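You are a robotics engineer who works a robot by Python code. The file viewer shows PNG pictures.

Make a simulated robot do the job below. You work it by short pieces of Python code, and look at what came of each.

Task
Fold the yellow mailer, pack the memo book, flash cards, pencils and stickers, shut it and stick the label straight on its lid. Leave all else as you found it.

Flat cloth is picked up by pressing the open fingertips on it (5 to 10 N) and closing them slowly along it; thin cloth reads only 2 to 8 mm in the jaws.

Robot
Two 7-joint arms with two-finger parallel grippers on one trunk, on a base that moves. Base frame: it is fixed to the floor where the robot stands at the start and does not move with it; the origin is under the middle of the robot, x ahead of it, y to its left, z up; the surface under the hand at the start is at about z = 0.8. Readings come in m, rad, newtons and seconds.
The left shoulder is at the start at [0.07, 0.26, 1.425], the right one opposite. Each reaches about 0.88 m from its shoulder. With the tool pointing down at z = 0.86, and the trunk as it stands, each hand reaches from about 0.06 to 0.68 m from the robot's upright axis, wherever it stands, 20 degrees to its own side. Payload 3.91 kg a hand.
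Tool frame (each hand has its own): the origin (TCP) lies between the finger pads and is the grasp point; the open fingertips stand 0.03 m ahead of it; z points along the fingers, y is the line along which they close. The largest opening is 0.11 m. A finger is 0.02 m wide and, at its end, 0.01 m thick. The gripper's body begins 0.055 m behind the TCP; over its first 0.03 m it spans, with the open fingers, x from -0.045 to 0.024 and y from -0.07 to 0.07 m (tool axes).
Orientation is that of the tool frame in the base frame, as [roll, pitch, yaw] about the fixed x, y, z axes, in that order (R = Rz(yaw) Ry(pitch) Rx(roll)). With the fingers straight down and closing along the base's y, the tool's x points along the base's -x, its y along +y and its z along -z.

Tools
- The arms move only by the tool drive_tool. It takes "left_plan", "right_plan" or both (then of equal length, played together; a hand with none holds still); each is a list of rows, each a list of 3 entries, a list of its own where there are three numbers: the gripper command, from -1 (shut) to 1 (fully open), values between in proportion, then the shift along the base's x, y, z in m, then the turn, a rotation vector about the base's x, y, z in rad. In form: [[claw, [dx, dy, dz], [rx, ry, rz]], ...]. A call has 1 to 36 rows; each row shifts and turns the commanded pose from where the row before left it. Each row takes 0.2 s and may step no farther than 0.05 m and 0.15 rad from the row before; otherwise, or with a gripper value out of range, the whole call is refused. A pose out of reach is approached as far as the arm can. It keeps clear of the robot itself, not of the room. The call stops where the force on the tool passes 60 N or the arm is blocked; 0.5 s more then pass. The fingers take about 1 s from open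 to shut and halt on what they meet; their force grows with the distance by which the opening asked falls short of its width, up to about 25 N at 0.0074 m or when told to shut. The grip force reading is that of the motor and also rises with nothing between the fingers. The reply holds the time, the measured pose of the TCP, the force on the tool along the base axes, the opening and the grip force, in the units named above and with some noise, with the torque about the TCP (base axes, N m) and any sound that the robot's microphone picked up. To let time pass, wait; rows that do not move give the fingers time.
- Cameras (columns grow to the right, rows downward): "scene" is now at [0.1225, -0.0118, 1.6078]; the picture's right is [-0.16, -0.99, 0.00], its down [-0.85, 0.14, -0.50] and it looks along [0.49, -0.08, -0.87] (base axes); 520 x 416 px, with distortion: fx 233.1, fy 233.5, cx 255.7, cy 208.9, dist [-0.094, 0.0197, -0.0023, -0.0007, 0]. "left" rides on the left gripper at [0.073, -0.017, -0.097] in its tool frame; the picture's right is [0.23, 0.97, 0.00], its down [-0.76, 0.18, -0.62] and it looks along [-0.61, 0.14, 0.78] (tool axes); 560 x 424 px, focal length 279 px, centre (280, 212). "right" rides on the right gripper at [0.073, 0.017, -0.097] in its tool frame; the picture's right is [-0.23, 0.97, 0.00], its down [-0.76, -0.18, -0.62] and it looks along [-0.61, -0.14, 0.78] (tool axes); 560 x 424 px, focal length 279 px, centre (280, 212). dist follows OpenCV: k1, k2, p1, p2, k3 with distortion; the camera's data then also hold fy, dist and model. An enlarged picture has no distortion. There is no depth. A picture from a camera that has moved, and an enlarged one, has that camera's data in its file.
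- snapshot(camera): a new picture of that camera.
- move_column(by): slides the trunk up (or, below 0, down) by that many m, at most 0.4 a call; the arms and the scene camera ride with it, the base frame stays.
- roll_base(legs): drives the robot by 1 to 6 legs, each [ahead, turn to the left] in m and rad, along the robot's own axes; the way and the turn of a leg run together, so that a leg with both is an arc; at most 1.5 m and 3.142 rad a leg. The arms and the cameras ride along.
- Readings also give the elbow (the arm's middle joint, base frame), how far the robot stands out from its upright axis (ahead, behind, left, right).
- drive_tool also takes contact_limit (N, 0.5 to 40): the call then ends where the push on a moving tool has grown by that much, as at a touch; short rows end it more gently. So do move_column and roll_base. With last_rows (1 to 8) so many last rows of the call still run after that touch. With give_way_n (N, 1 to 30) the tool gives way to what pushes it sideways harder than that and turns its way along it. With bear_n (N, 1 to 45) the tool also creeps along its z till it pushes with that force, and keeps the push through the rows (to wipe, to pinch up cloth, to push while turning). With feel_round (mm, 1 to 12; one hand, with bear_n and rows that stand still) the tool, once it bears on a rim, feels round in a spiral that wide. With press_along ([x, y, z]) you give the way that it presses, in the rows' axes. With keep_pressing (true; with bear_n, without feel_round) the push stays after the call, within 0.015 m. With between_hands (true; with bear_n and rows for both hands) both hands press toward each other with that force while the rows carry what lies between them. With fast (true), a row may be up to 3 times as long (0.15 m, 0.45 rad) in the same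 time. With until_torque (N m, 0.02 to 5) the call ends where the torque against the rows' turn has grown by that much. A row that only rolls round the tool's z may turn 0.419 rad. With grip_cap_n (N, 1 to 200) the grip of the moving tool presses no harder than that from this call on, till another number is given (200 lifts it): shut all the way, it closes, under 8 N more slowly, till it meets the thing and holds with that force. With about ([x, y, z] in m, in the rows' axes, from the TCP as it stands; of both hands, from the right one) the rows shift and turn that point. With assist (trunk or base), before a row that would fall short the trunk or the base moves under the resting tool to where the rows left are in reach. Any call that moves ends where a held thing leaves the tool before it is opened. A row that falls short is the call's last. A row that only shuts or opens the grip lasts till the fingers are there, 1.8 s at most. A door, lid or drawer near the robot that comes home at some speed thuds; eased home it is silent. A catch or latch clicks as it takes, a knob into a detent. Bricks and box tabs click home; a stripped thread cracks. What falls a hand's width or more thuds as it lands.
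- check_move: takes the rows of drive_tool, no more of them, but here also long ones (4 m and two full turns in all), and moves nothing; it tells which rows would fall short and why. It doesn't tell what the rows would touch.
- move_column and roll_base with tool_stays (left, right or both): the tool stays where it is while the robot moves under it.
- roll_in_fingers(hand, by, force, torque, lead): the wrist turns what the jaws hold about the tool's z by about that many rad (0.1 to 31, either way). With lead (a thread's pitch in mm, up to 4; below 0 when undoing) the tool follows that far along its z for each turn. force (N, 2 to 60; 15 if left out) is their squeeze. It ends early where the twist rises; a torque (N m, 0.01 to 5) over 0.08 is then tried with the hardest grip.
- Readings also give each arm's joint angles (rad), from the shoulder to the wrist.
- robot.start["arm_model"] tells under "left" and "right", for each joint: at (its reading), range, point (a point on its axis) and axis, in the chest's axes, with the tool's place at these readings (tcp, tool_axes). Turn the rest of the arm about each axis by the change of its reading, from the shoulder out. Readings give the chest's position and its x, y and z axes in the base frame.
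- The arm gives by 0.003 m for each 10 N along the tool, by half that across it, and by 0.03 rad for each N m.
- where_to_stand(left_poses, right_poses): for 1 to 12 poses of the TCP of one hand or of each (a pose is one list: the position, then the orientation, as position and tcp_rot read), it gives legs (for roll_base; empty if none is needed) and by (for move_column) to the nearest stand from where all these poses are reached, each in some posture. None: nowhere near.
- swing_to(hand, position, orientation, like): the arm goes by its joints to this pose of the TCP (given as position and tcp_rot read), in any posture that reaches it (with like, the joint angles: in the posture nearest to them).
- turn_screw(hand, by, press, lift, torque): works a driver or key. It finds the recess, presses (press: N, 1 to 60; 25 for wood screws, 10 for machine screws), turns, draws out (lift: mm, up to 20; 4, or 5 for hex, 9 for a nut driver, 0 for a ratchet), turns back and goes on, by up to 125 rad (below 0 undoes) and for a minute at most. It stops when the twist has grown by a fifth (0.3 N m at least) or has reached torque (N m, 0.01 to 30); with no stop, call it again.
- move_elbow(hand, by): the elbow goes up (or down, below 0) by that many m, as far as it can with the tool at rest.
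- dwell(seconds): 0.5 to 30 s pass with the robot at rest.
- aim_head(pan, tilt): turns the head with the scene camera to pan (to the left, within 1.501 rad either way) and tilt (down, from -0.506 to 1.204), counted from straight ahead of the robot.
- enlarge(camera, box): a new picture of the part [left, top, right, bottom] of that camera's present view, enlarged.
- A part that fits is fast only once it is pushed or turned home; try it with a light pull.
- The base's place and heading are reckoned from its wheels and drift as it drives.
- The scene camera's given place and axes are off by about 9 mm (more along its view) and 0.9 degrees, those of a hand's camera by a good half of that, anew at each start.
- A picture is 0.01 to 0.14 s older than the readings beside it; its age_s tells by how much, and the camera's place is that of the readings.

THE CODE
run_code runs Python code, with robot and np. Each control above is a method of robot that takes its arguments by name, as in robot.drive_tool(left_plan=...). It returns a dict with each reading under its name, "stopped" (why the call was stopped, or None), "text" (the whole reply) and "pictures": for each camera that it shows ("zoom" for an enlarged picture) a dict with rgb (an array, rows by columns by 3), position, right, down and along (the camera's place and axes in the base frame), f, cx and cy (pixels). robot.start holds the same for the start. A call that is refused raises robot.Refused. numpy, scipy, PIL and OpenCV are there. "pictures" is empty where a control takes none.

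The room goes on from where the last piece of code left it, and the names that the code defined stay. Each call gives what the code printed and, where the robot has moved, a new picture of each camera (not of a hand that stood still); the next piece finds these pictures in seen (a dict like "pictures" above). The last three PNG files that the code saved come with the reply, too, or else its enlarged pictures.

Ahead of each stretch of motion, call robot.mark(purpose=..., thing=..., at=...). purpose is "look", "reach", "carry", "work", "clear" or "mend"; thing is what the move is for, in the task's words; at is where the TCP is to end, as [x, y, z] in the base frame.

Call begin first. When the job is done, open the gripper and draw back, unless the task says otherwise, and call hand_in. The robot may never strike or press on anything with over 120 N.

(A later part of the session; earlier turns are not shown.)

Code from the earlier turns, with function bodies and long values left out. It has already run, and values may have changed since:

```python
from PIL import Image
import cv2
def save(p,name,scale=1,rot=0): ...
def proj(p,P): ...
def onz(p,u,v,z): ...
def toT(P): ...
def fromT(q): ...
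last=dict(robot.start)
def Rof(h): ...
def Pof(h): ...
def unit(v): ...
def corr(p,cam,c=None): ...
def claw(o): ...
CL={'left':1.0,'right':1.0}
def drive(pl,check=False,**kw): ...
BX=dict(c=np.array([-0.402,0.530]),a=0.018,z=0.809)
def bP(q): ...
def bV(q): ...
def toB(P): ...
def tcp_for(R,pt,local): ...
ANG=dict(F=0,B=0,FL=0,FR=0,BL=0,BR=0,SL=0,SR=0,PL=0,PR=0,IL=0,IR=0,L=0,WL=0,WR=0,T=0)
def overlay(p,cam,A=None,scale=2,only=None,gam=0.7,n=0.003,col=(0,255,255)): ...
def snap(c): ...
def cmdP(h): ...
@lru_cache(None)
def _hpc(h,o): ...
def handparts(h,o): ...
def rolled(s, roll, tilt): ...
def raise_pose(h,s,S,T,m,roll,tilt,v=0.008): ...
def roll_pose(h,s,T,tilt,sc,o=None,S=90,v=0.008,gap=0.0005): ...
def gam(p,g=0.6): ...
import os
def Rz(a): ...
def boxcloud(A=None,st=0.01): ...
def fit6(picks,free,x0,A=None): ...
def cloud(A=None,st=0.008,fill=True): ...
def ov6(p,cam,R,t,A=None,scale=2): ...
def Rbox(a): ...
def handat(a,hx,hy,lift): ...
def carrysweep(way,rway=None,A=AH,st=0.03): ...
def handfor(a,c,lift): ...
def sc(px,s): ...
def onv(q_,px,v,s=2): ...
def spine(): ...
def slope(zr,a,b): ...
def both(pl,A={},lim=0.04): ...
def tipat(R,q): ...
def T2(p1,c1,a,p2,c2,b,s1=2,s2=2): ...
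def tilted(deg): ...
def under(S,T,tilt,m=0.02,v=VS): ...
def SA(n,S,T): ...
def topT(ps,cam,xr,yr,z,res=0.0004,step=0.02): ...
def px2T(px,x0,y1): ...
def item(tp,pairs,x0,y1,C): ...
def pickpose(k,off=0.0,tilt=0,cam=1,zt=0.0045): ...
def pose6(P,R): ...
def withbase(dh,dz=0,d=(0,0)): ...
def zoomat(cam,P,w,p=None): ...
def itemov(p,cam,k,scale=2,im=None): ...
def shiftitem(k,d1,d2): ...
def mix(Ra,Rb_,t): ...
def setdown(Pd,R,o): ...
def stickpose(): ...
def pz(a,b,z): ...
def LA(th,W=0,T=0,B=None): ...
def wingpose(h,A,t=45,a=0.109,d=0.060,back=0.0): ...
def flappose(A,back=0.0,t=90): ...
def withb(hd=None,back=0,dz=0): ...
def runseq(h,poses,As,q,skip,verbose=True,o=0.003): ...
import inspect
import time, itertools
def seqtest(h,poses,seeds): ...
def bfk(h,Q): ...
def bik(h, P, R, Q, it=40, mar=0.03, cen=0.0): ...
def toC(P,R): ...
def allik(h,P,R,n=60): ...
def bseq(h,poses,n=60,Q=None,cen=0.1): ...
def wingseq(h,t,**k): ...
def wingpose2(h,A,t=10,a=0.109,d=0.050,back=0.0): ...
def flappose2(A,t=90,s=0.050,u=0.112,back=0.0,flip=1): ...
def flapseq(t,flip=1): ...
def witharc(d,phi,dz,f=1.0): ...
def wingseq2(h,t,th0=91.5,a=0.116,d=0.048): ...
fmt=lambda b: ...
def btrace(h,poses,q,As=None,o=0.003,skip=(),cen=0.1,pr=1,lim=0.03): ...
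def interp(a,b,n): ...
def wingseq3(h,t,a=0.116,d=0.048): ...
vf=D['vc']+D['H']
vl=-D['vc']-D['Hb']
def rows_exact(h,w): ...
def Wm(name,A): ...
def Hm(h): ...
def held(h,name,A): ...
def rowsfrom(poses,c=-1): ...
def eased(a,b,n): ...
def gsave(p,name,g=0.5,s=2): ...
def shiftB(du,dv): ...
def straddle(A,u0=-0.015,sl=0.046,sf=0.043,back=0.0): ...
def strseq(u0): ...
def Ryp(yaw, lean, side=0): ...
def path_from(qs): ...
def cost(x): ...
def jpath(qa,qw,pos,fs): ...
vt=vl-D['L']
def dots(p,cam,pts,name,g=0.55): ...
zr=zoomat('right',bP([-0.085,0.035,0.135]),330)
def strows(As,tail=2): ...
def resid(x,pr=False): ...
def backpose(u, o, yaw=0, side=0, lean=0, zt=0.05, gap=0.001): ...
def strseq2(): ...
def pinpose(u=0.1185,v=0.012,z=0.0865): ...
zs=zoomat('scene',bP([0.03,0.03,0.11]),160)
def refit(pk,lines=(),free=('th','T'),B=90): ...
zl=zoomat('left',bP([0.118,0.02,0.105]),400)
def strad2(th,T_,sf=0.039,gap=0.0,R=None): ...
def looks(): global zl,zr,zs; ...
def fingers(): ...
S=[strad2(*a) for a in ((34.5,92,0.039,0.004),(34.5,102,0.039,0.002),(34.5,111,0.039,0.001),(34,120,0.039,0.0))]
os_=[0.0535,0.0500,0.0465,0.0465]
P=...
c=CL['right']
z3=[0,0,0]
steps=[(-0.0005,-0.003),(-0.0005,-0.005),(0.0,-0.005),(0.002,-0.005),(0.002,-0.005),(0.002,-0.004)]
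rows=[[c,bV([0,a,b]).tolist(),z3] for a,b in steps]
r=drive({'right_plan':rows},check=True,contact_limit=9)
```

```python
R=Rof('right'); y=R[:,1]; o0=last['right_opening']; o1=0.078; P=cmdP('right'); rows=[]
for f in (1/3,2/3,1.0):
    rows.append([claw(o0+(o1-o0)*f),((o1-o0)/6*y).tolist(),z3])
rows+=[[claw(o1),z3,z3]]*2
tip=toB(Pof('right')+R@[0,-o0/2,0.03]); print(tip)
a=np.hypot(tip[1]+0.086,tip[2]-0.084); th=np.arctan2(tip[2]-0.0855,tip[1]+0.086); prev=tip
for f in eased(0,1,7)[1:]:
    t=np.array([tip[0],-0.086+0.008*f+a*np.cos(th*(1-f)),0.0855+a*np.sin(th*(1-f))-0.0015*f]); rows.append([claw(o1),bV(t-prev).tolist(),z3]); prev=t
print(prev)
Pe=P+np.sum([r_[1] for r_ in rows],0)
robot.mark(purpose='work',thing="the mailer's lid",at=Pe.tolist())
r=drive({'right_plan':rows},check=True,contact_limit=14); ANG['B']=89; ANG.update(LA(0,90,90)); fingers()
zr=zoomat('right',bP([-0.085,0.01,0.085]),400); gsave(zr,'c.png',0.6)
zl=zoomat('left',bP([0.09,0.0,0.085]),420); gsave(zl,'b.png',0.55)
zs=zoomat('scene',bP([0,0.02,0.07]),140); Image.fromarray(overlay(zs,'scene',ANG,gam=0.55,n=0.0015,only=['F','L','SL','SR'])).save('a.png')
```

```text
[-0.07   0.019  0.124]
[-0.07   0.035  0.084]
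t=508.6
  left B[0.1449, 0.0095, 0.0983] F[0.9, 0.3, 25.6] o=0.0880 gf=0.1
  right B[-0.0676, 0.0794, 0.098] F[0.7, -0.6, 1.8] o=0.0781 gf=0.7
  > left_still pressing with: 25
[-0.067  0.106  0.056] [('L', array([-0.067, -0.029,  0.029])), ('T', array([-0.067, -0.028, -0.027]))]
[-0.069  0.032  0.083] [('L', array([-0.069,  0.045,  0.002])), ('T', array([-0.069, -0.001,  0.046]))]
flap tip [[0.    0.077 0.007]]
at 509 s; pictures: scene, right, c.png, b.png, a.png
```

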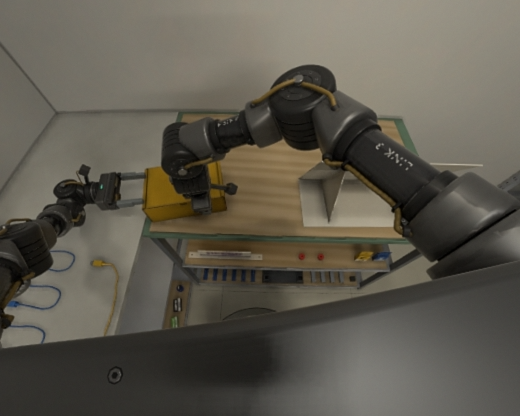

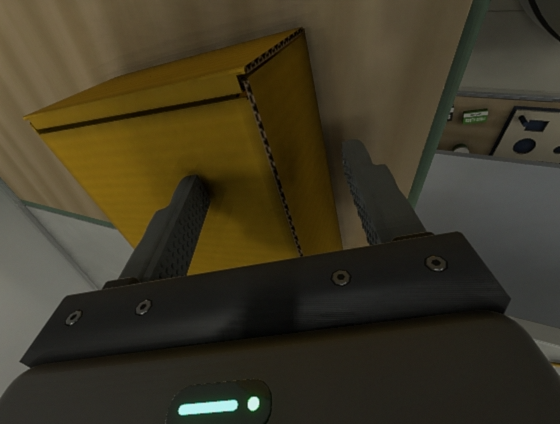

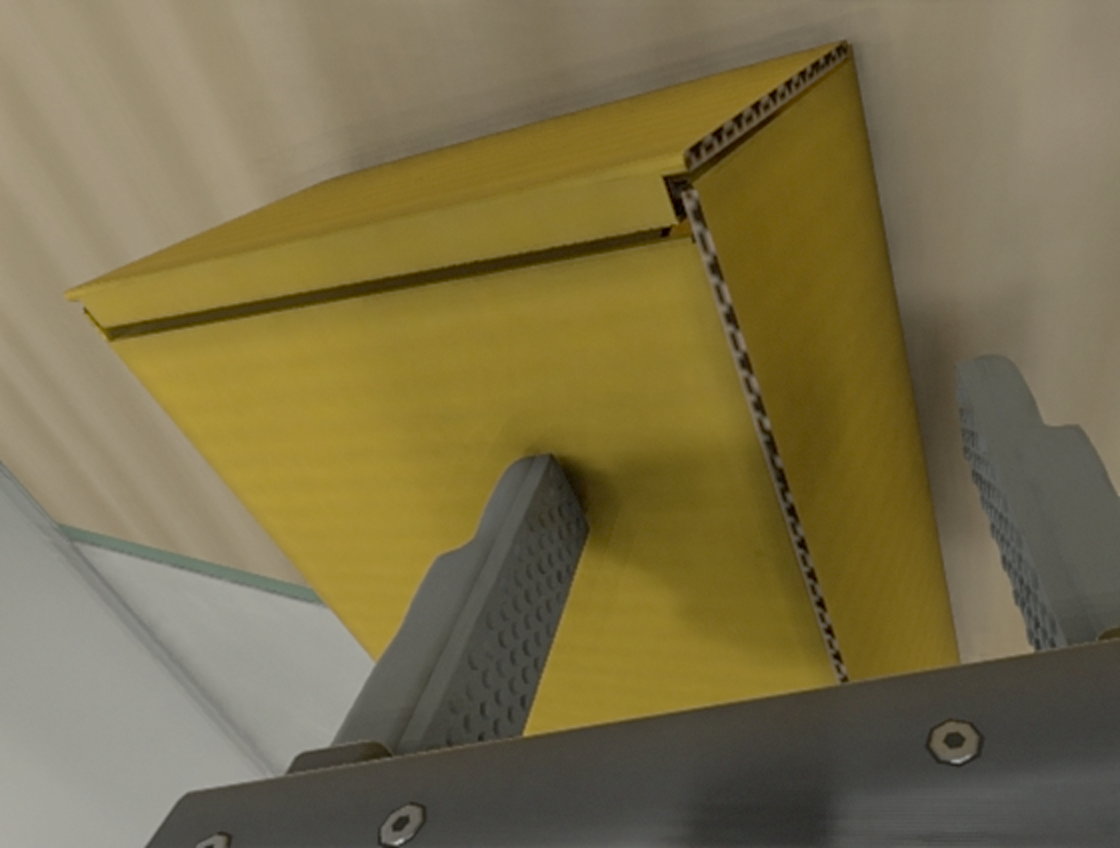

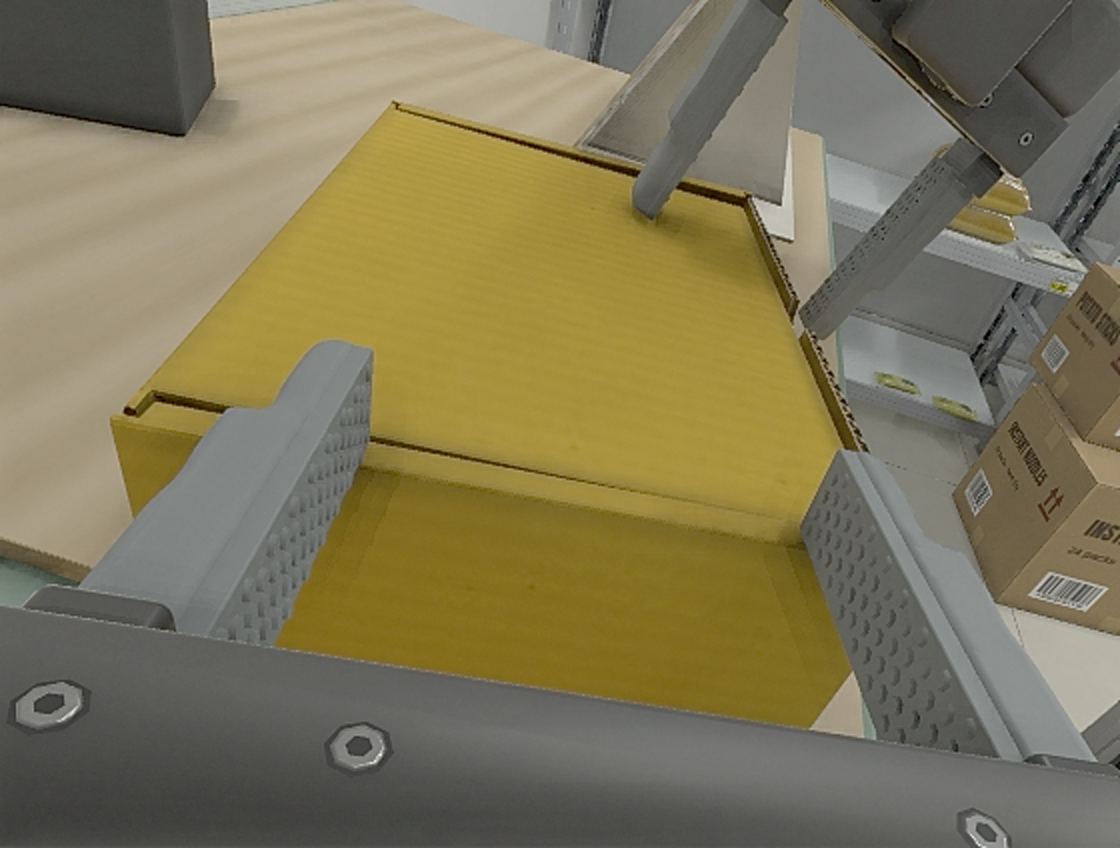

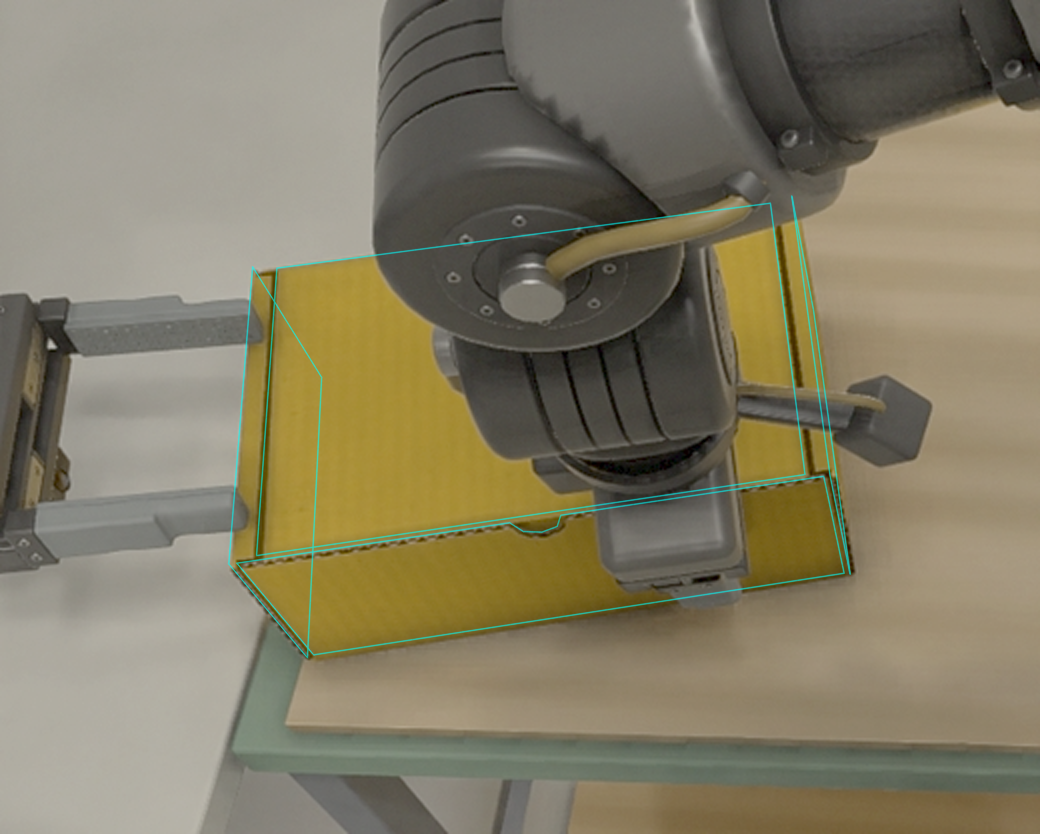

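```python
Lc=fromT(np.array([-0.185,0.785,0.87]))
zs1=zoomat('scene',Lc,87); gsave(zs1,'a.png',0.8)
pL=snap('left'); gsave(pL,'b.png',0.6)
pR=snap('right'); gsave(pR,'c.png',0.7)
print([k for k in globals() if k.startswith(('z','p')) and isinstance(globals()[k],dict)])
```

```text
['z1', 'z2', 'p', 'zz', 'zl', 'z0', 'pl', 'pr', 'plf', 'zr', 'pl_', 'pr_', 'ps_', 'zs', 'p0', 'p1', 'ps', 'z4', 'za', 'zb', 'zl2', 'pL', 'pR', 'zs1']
at 509 s; pictures: a.png, b.png, c.png
```

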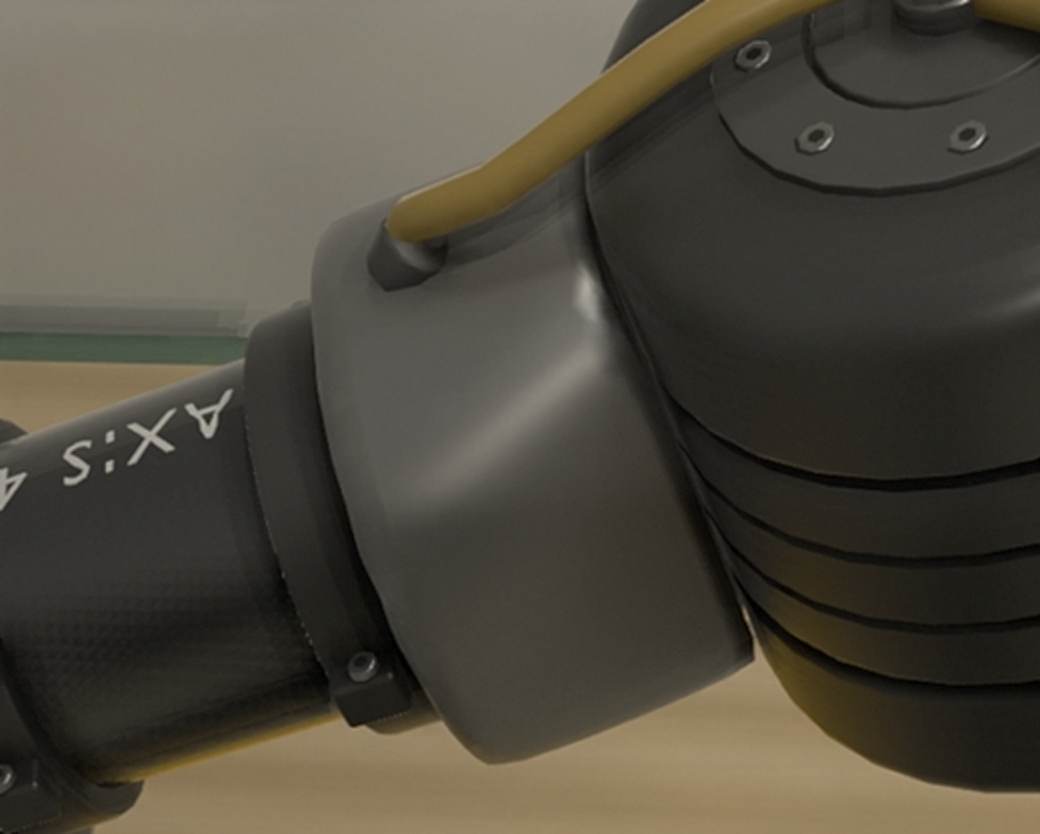

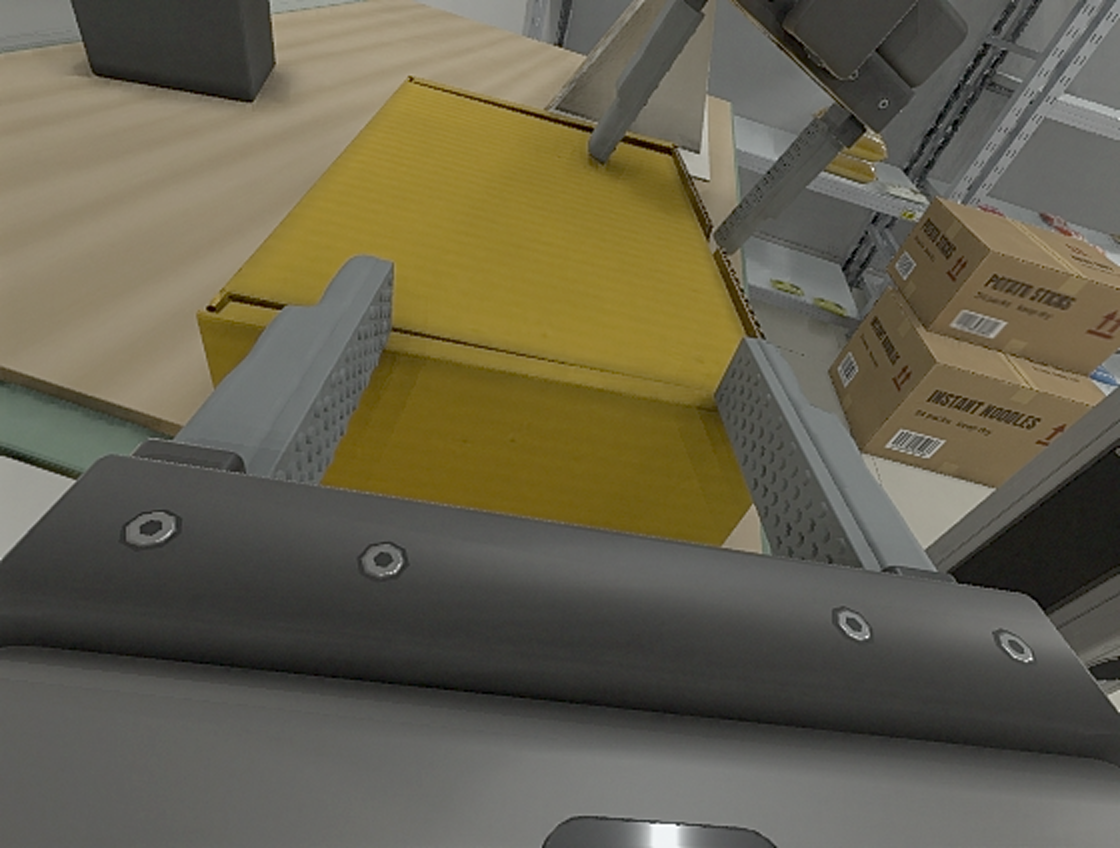

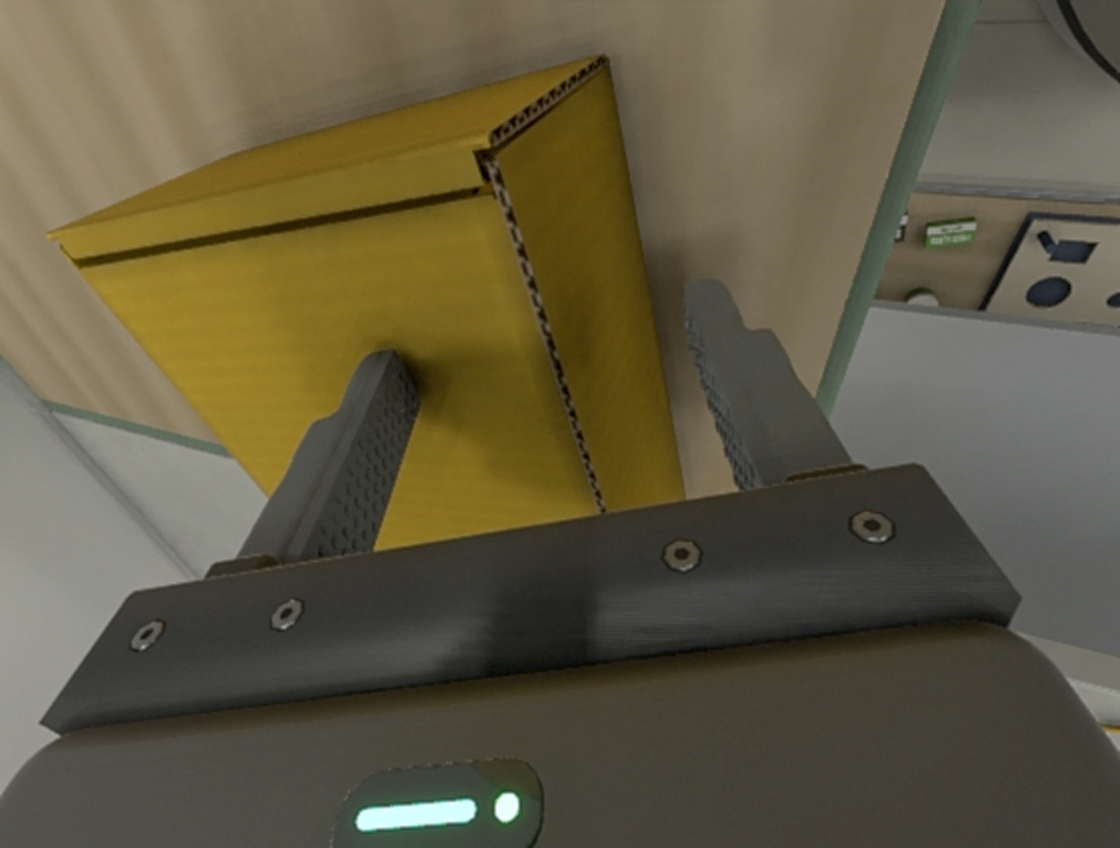

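```python
pics={}
for k,v in list(globals().items()):
    if isinstance(v,dict):
        if 'rgb' in v: pics[k]=v
        else:
            for k2,v2 in v.items():
                if isinstance(v2,dict) and 'rgb' in v2 and k!='pics': pics[k+'.'+str(k2)]=v2
    elif isinstance(v,(list,tuple)) and len(v) and isinstance(v[0],dict) and 'rgb' in v[0]:
        for i,v2 in enumerate(v): pics['%s[%d]'%(k,i)]=v2
for k2,v2 in robot.start['pictures'].items(): pics['start.'+k2]=v2
print(len(pics),list(pics))
th=[]
for k,v in pics.items():
    im=cv2.resize(v['rgb'],(224,170),interpolation=cv2.INTER_AREA).copy(); cv2.putText(im,k,(3,14),0,0.5,(255,0,0),1); th.append(im)
while len(th)%6: th.append(np.zeros_like(th[0]))
Image.fromarray(np.vstack([np.hstack(th[i:i+6]) for i in range(0,len(th),6)])).save('a.png')
import os; print([f for f in os.listdir('.') if f.endswith('png')])
```

```text
204 ['seen.scene', 'seen.right', 'seen.left', 'z1', 'z2', 'S0', 'L0', 'TR[0]', 'TR[1]', 'TR[2]', 'TR[3]', 'TR[4]', 'TR[5]', 'TR[6]', 'TR[7]', 'TR[8]', 'TL[0]', 'TL[1]', 'TL[2]', 'TL[3]', 'TL[4]', 'TL[5]', 'TL[6]', 'TL[7]', 'TL[8]', 'p', 'TB[0]', 'TB[1]', 'TB[2]', 'TB[3]', 'TB[4]', 'TB[5]', 'TB[6]', 'TB[7]', 'TB[8]', 'TB[9]', 'TB[10]', 'TB[11]', 'TB[12]', 'TB[13]', 'TB[14]', 'TB[15]', 'TB[16]', 'TB[17]', 'TB[18]', 'TB[19]', 'TS[0]', 'TS[1]', 'TS[2]', 'TS[3]', 'TS[4]', 'TS[5]', 'TS[6]', 'TS[7]', 'TS[8]', 'TS[9]', 'TS[10]', 'TS[11]', 'TSl[0]', 'TSl[1]', 'TSl[2]', 'TSl[3]', 'TSl[4]', 'TSl[5]', 'zz', 'T1[0]', 'T1[1]', 'T1[2]', 'T1[3]', 'T1[4]', 'T1[5]', 'T1[6]', 'T1[7]', 'T1[8]', 'T1[9]', 'T1[10]', 'T1[11]', 'T1[12]', 'T1[13]', 'T1[14]', 'T1[15]', 'zl', 'TR1[0]', 'TR1[1]', 'TR1[2]', 'TR1[3]', 'TR1[4]', 'TR1[5]', 'TR1[6]', 'TR1[7]', 'TR1[8]', 'TR1[9]', 'TR1[10]', 'TR1[11]', 'TL1[0]', 'TL1[1]', 'TL1[2]', 'TL1[3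]', 'TL1[4]', 'TL1[5]', 'SL1', 'SR1', 'SS1', 'ZF_right_0[0]', 'ZF_right_0[1]', 'ZF_right_0[2]', 'ZF_right_0[3]', 'ZF_right_1[0]', 'ZF_right_1[1]', 'ZF_right_1[2]', 'ZF_right_1[3]', 'ZF_left_0[0]', 'ZF_left_0[1]', 'ZF_left_0[2]', 'ZF_left_0[3]', 'ZF_left_1[0]', 'ZF_left_1[1]', 'ZF_left_1[2]', 'ZF_left_1[3]', 'z0', 'TA[0]', 'TA[1]', 'TA[2]', 'TA[3]', 'TL2[0]', 'TL2[1]', 'TL2[2]', 'TL2[3]', 'TRa[0]', 'TRa[1]', 'TRa[2]', 'TRa[3]', 'TRa[4]', 'TRa[5]', 'TLa[0]', 'TLa[1]', 'TLa[2]', 'TLa[3]', 'TLa[4]', 'TLa[5]', 'Tsa[0]', 'Tsa[1]', 'Tsa[2]', 'Tsa[3]', 'Tsa[4]', 'Tsa[5]', 'Ts[0]', 'Ts[1]', 'Ts[2]', 'Ts[3]', 'Ts[4]', 'Ts[5]', 'Ts[6]', 'Ts[7]', 'Ts[8]', 'sr', 'pr', 'plf', 'Tz', 'zr', 'pl_', 'pr_', 'ps_', 'zs', 'p0', 'p1', 'q_', 'Tz2', 'GS1[0]', 'GS1[1]', 'GS1[2]', 'GS1[3]', 'GS1[4]', 'GS1[5]', 'GS1[6]', 'GS1[7]', 'GR1[0]', 'GR1[1]', 'GR1[2]', 'GR1[3]', 'GR1[4]', 'GR1[5]', 'GR1[6]', 'GR1[7]', 'GR1[8]', 'ps.scene', 'ps.left', 'ps.right', 'z4', 'GS2[0]', 'GS2[1]', 'GS2[2]', 'GS2[3]', 'GS2[4]', 'GS2[5]', 'za', 'zb', 'zl2', 'pL', 'pR', 'zs1', 'start.scene', 'start.right', 'start.left']
Traceback (most recent call last):
  File "code219", line 14, in <module>
    im=cv2.resize(v['rgb'],(224,170),interpolation=cv2.INTER_AREA).copy(); cv2.putText(im,k,(3,14),0,0.5,(255,0,0),1); th.append(im)
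                  ~^^^^^^^
IndexError: only integers, slices (`:`), ellipsis (`...`), numpy.newaxis (`None`) and integer or boolean arrays are valid indices
at 509 s; pictures: none, as the robot has not moved
```

```python
pics={k:v for k,v in pics.items() if isinstance(v,dict) and isinstance(v.get('rgb'),np.ndarray) and 'position' in v}
cand=[]
for k,v in pics.items():
    try: uv,z=proj(v,Lc)
    except Exception as e: continue
    H,W=v['rgb'].shape[:2]
    if z>0.05 and 20<uv[0]<W-20 and 20<uv[1]<H-20: cand.append((round(float(v['f']/z)),k))
cand.sort(reverse=True); print(cand)
th=[]
for _,k in cand[:12]:
    v=pics[k]; im=cv2.resize(v['rgb'],(350,270),interpolation=cv2.INTER_AREA).copy(); cv2.putText(im,k,(3,14),0,0.5,(255,0,0),1); th.append(im)
while len(th)%4: th.append(np.zeros_like(th[0]))
Image.fromarray(np.vstack([np.hstack(th[i:i+4]) for i in range(0,len(th),4)])).save('a.png')
import os; print([f for f in os.listdir('.') if f.endswith('png')])
```

```text
[(4225, 'GR1[1]'), (2080, 'GS2[0]'), (1944, 'GS1[0]'), (1903, 'GS1[2]'), (1479, 'zs1'), (1366, 'T1[4]'), (739, 'Tz'), (674, 'start.right'), (542, 'SR1'), (436, 'ps.left'), (266, 'ps_'), (256, 'seen.scene'), (240, 'start.scene'), (240, 'S0'), (239, 'SS1'), (232, 'ps.scene')]
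['r.png', 'a.png', 'c.png', 's.png', 'l.png', 'z.png', 'z2.png', 'b.png']
at 509 s; pictures: a.png
```

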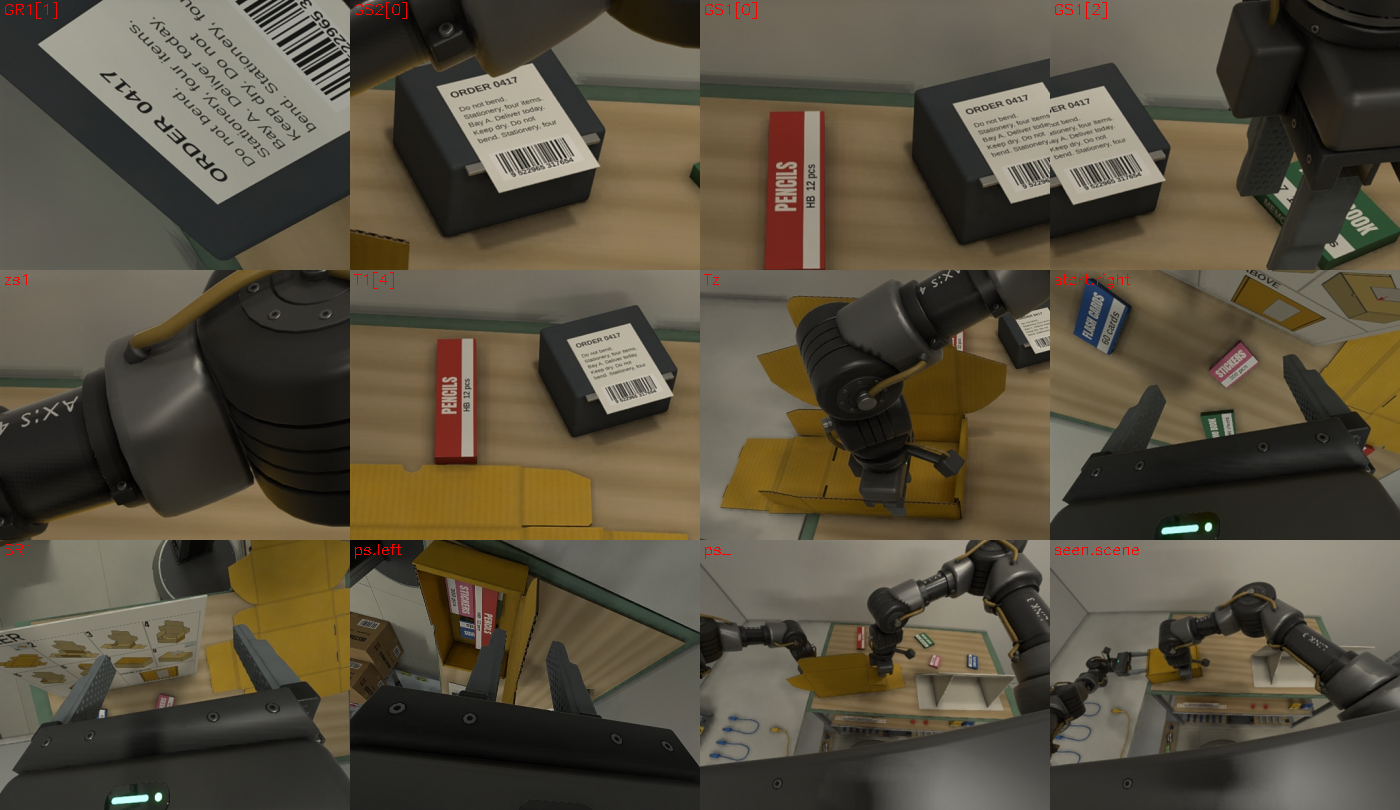

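```python
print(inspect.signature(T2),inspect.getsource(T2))
# rectify the board from the stored tiles
e=unit([0,-0.15,0.259]); W_,H_=1300,900
xs=np.linspace(0.38,-0.08,W_); ys=np.linspace(0.31,-0.01,H_); X,Y=np.meshgrid(xs,ys)
Pt=np.stack([X,0.536+Y*e[1]-0.025*np.clip(X+0.067,0,0.43),0.814+Y*e[2]],-1).reshape(-1,3); Pw_=np.array([fromT(p) for p in np.eye(3)]); Pw_=Pt@Pw_
out=np.zeros((H_*W_,3),np.uint8); best=np.zeros(H_*W_)
for k in ['TR1[%d]'%i for i in range(12)]:
    p=corr(pics[k],'right'); uv,z=proj(p,Pw_); h,w_=p['rgb'].shape[:2]
    ok=(z>0)&(uv[:,0]>0)&(uv[:,0]<w_-1)&(uv[:,1]>0)&(uv[:,1]<h-1)
    im=cv2.remap(p['rgb'],uv[:,0].reshape(H_,W_).astype('f4'),uv[:,1].reshape(H_,W_).astype('f4'),cv2.INTER_CUBIC).reshape(-1,3); out[ok]=im[ok]
Image.fromarray(out.reshape(H_,W_,3)).save('a.png')
save(pics['start.right'],'b.png',2); gsave(pics['GS2[0]'],'c.png',0.8)
```

```text
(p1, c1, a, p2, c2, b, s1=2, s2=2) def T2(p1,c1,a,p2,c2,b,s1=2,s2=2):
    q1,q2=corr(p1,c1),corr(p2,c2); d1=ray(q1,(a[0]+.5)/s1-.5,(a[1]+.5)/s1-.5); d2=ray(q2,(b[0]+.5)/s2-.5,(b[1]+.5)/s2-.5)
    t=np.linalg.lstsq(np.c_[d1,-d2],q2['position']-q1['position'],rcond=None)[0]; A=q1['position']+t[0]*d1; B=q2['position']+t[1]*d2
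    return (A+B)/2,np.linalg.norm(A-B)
at 509 s; pictures: a.png, b.png, c.png
```

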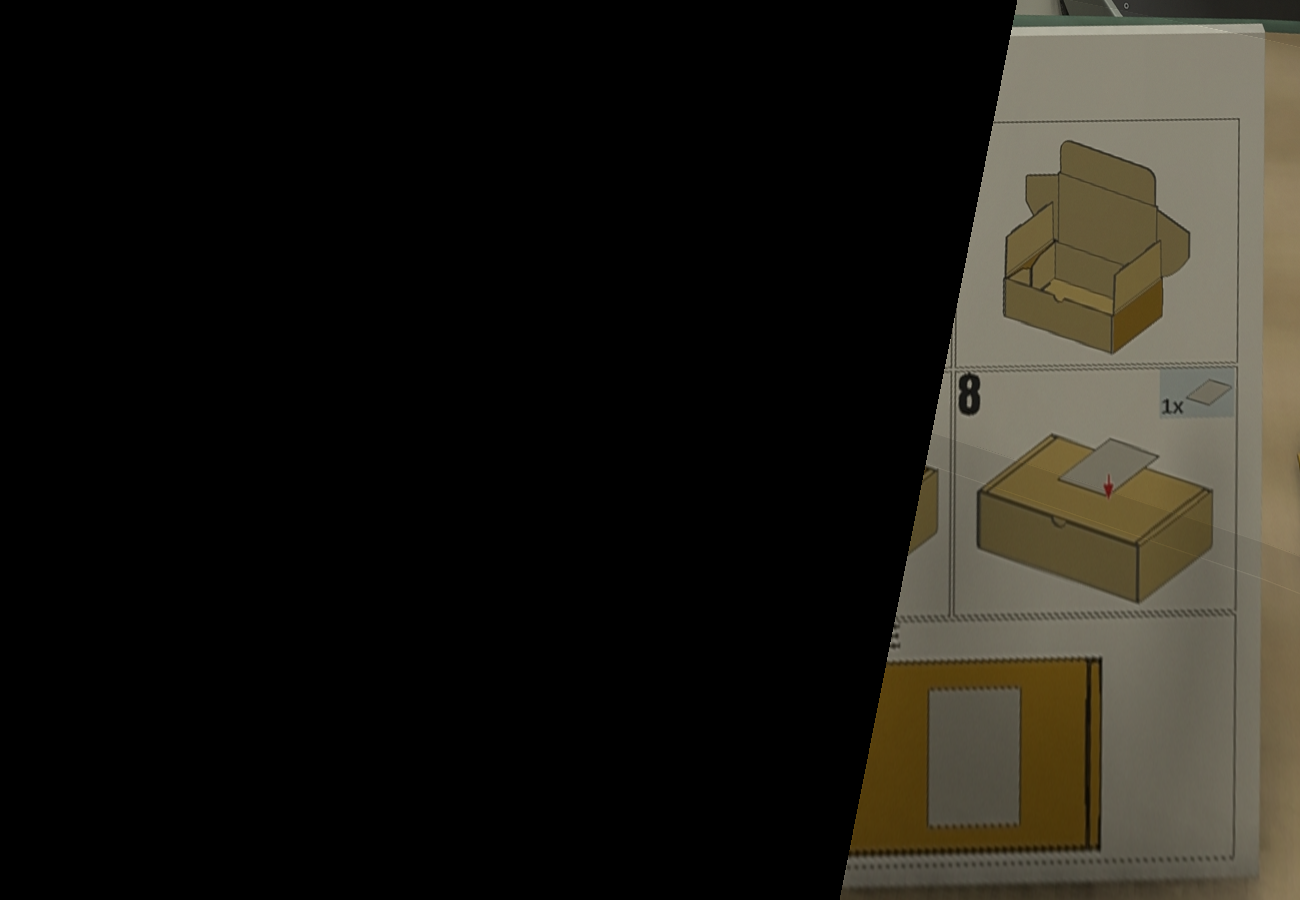

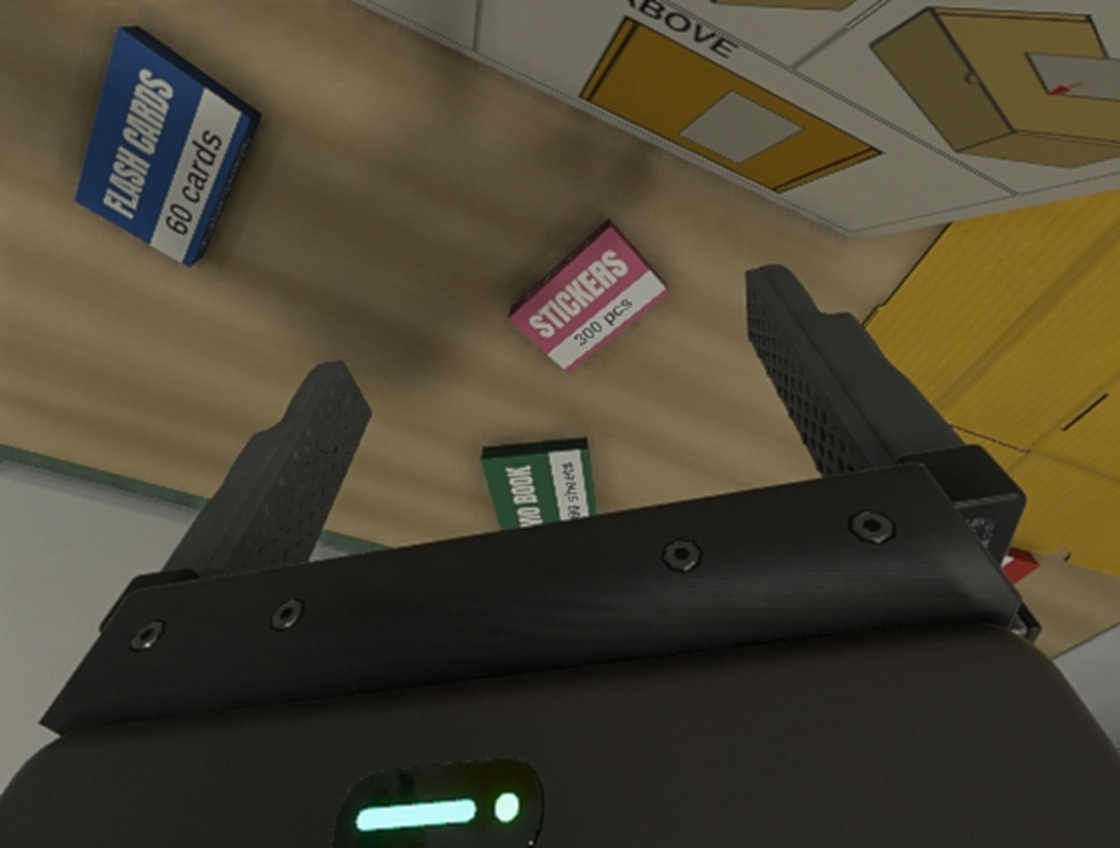

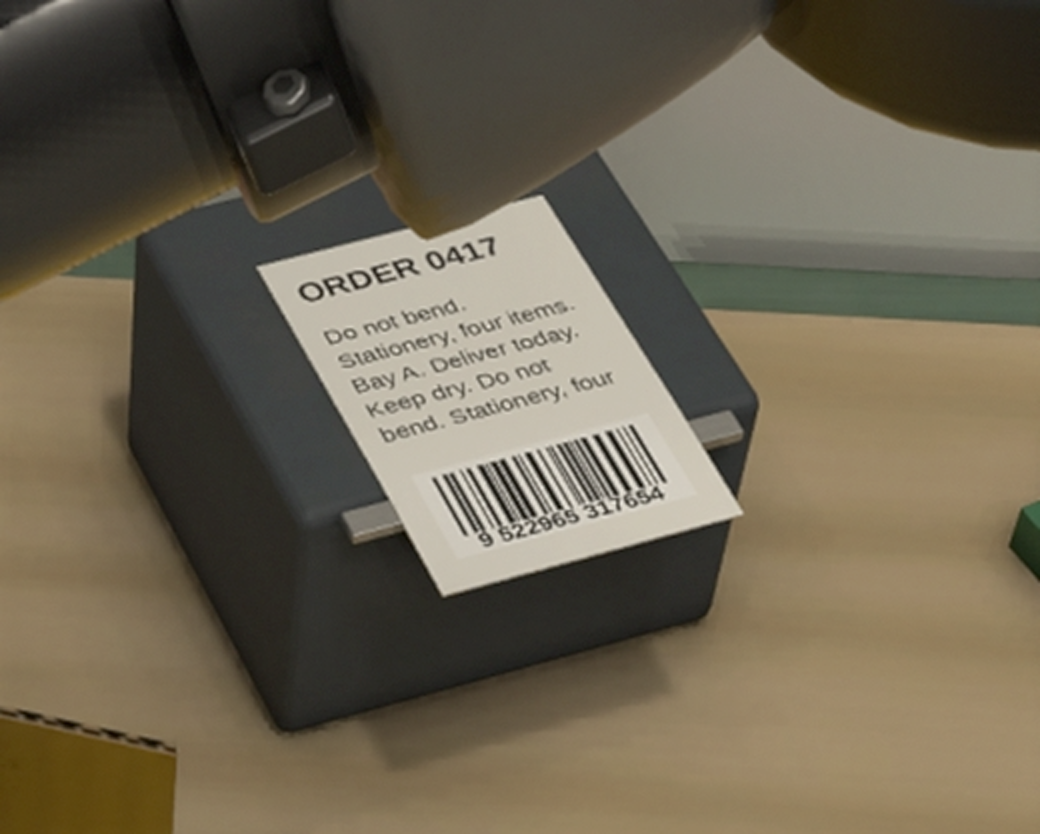

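```python
g=pics['GS2[0]']; q=corr(g,'scene'); hx=lambda a:((a[0]+.5)/2-.5,(a[1]+.5)/2-.5)
b0=onz(q,*hx((287,731)),0.809); b1=onz(q,*hx((712,618)),0.809); b2=onz(q,*hx((128,445)),0.809); print('base',toT(b0),toT(b1),toT(b2))
for z in (0.875,0.885,0.895,0.905): print(z,toT(onz(q,*hx((312,528)),z)),toT(onz(q,*hx((757,403)),z)))
gsave(pics['GR1[1]'],'a.png',0.8); gsave(pics['T1[4]'],'b.png',0.8)
```

```text
base [-0.228  0.739  0.809] [-0.119  0.781  0.809] [-0.268  0.837  0.809]
0.875 [-0.226  0.742  0.875] [-0.119  0.787  0.875]
0.885 [-0.227  0.732  0.885] [-0.121  0.776  0.885]
0.895 [-0.228  0.722  0.895] [-0.124  0.765  0.895]
0.905 [-0.229  0.712  0.905] [-0.127  0.755  0.905]
at 509 s; pictures: a.png, b.png
```

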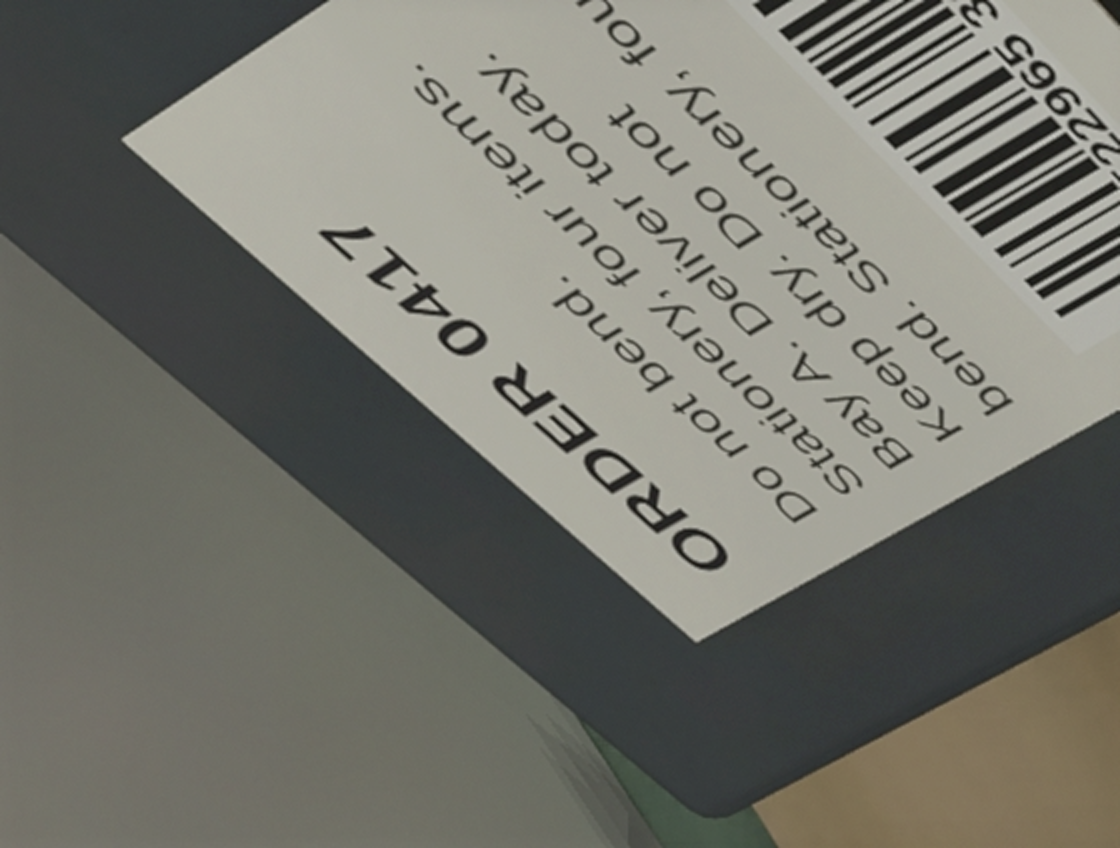

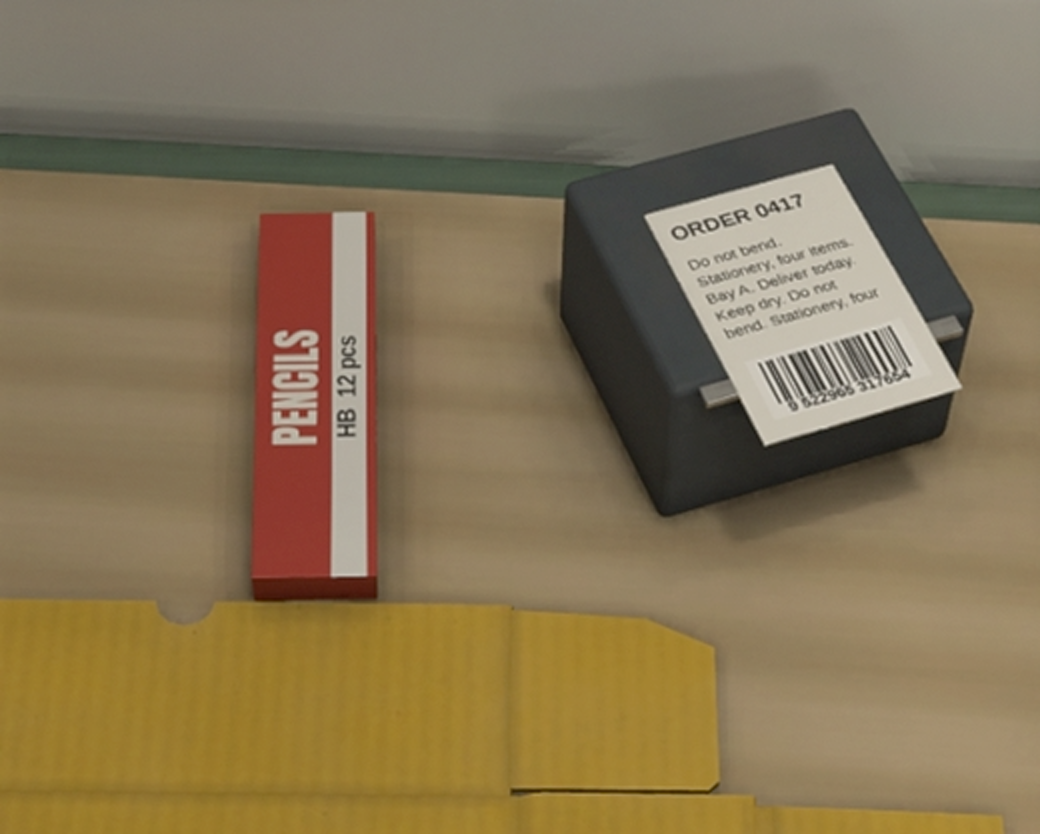

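```python
gr=pics['GR1[1]']
for a,b in (((257,266),(696,642)),((543,195),(122,139))):
    P,e=T2(g,'scene',a,gr,'right',b); print(toT(P).round(4),round(e,4))
ZL=0.880
LC=[onz(q,*hx(a),ZL) for a in ((257,266),(543,195),(743,515),(443,596))]
for P in LC: print(toT(P).round(4))
print([round(np.linalg.norm(LC[i]-LC[(i+1)%4]),4) for i in range(4)])
ax=unit((LC[0]+LC[1]-LC[2]-LC[3])*[1,1,0]); print('axis deg left of ey',np.degrees(np.arctan2(-toT(ax)[0],toT(ax)[1])))
E=(LC[2]+LC[3])/2; print(toT(E))
for a in ((353,540),(743,437),(312,528)): print('bar',(onz(q,*hx(a),ZL-0.002)-E)@ax)
print(BX)
```

```text
[-0.24   0.815  0.889] 0.0012
[-0.17   0.842  0.89 ] 0.0012
[-0.239  0.825  0.88 ]
[-0.168  0.853  0.88 ]
[-0.126  0.745  0.88 ]
[-0.197  0.717  0.88 ]
[np.float64(0.0766), np.float64(0.1157), np.float64(0.0763), np.float64(0.1158)]
axis deg left of ey 21.19647103616267
[-0.162  0.731  0.88 ]
bar 0.024677762750372364
bar 0.025091935074108625
bar 0.03138161965992355
{'c': array([-0.453,  0.466]), 'a': np.float64(3.3089844024535138), 'z': 0.809}
at 509 s; pictures: none, as the robot has not moved
```

```python
ZL=0.884; E[2]=ZL; upv=np.array([0,0,1.0])
def labelgrip(Epos,axis,phi,tilt,cam,depth=0.018,off=0.0,back=0.0):
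    # Epos: middle of the label's near edge; phi: hand heading to the right of the label's axis; cam: +1 camera on the left
    d=Rz(-np.radians(phi))@axis; t=np.radians(tilt); z=d*np.cos(t)-upv*np.sin(t); x=cam*np.cross(upv,d)
    R=np.stack([x,np.cross(z,x),z],1); tip=Epos+axis*(depth-0.01*abs(np.sin(np.radians(phi))))+off*np.cross(upv,axis)
    return tip-(0.03+back)*z,R
def presspose(u,v,side=25,lean=0,z=0.085,yaw=0):
    R=Ryp(yaw,lean,side); return tcp_for(R,bP([u,v,z]),(0,0,0.03)),R
base1=(last['chest position'],last['chest axes'],last['robot x, y, heading'])
Eb=bP([-0.019,0.056,0.103]); axb=bV([0,-1,0])
t0=time.time()
for d,phi in ((0,0),(0.05,0),(0.09,0),(0.05,-0.2),(0.0,-0.3)):
  for dz in (0.12,0,-0.12):
    witharc(d,phi,dz); s=''
    for ph,cam in ((25,1),(25,-1)):
        s+=' | pick'+fmt(bseq('left',[labelgrip(E,ax,ph,12,cam),labelgrip(E+[0,0,0.04],ax,ph,12,cam,back=0.06)],n=30))
        s+=' put'+fmt(bseq('left',[labelgrip(Eb,axb,ph,15,cam),labelgrip(Eb+[0,0,0.01],axb,ph,15,cam,back=0.05)],n=30))
    s+=' | press'+fmt(bseq('right',[presspose(-0.019,v) for v in (-0.05,0,0.05)],Q=np.array([last['right_joint angles']])))
    print(d,phi,dz,s)
withb(); print(time.time()-t0,last['trunk travel left (down, up)'])
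```

```text
0 0 0.12  | pick none      put m0.77 j0.2 | pick none      put m0.77 j0.2 | press e0.120   
0 0 0  | pick none      put m0.38 j0.2 | pick none      put m0.40 j0.2 | press e0.016   
0 0 -0.12  | pick none      put m0.09 j0.2 | pick none      put m0.09 j0.2 | press m0.04 j0.4
0.05 0 0.12  | pick none      put m0.69 j0.2 | pick none      put m0.66 j0.2 | press e0.027   
0.05 0 0  | pick none      put m0.28 j0.2 | pick none      put m0.27 j0.2 | press m0.16 j0.4
0.05 0 -0.12  | pick m0.04 j0.6 put e0.075    | pick m0.03 j0.6 put e0.075    | press m0.23 j0.3
0.09 0 0.12  | pick none      put m0.62 j0.2 | pick none      put m0.62 j0.2 | press m0.11 j0.4
0.09 0 0  | pick none      put m0.20 j0.2 | pick none      put m0.20 j0.2 | press m0.26 j0.3
0.09 0 -0.12  | pick m0.15 j0.4 put e0.179    | pick m0.14 j0.4 put e0.184    | press m0.31 j0.3
0.05 -0.2 0.12  | pick none      put m0.62 j0.2 | pick none      put m0.61 j0.2 | press e0.349   
0.05 -0.2 0  | pick m0.16 j0.7 put m0.19 j0.1 | pick m0.15 j0.7 put m0.19 j0.1 | press e0.307   
0.05 -0.2 -0.12  | pick m0.42 j0.4 put none      | pick m0.36 j0.4 put none      | press e0.236   
0.0 -0.3 0.12  | pick none      put m0.65 j0.2 | pick none      put m0.64 j0.2 | press e0.490   
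0.0 -0.3 0  | pick none      put m0.23 j0.2 | pick none      put m0.23 j0.2 | press e0.427   
0.0 -0.3 -0.12  | pick m0.46 j0.4 put e0.140    | pick m0.39 j0.4 put e0.140    | press e0.389   
4.463932752609253 [-0.804, 0.136]
at 509 s; pictures: none, as the robot has not moved
```

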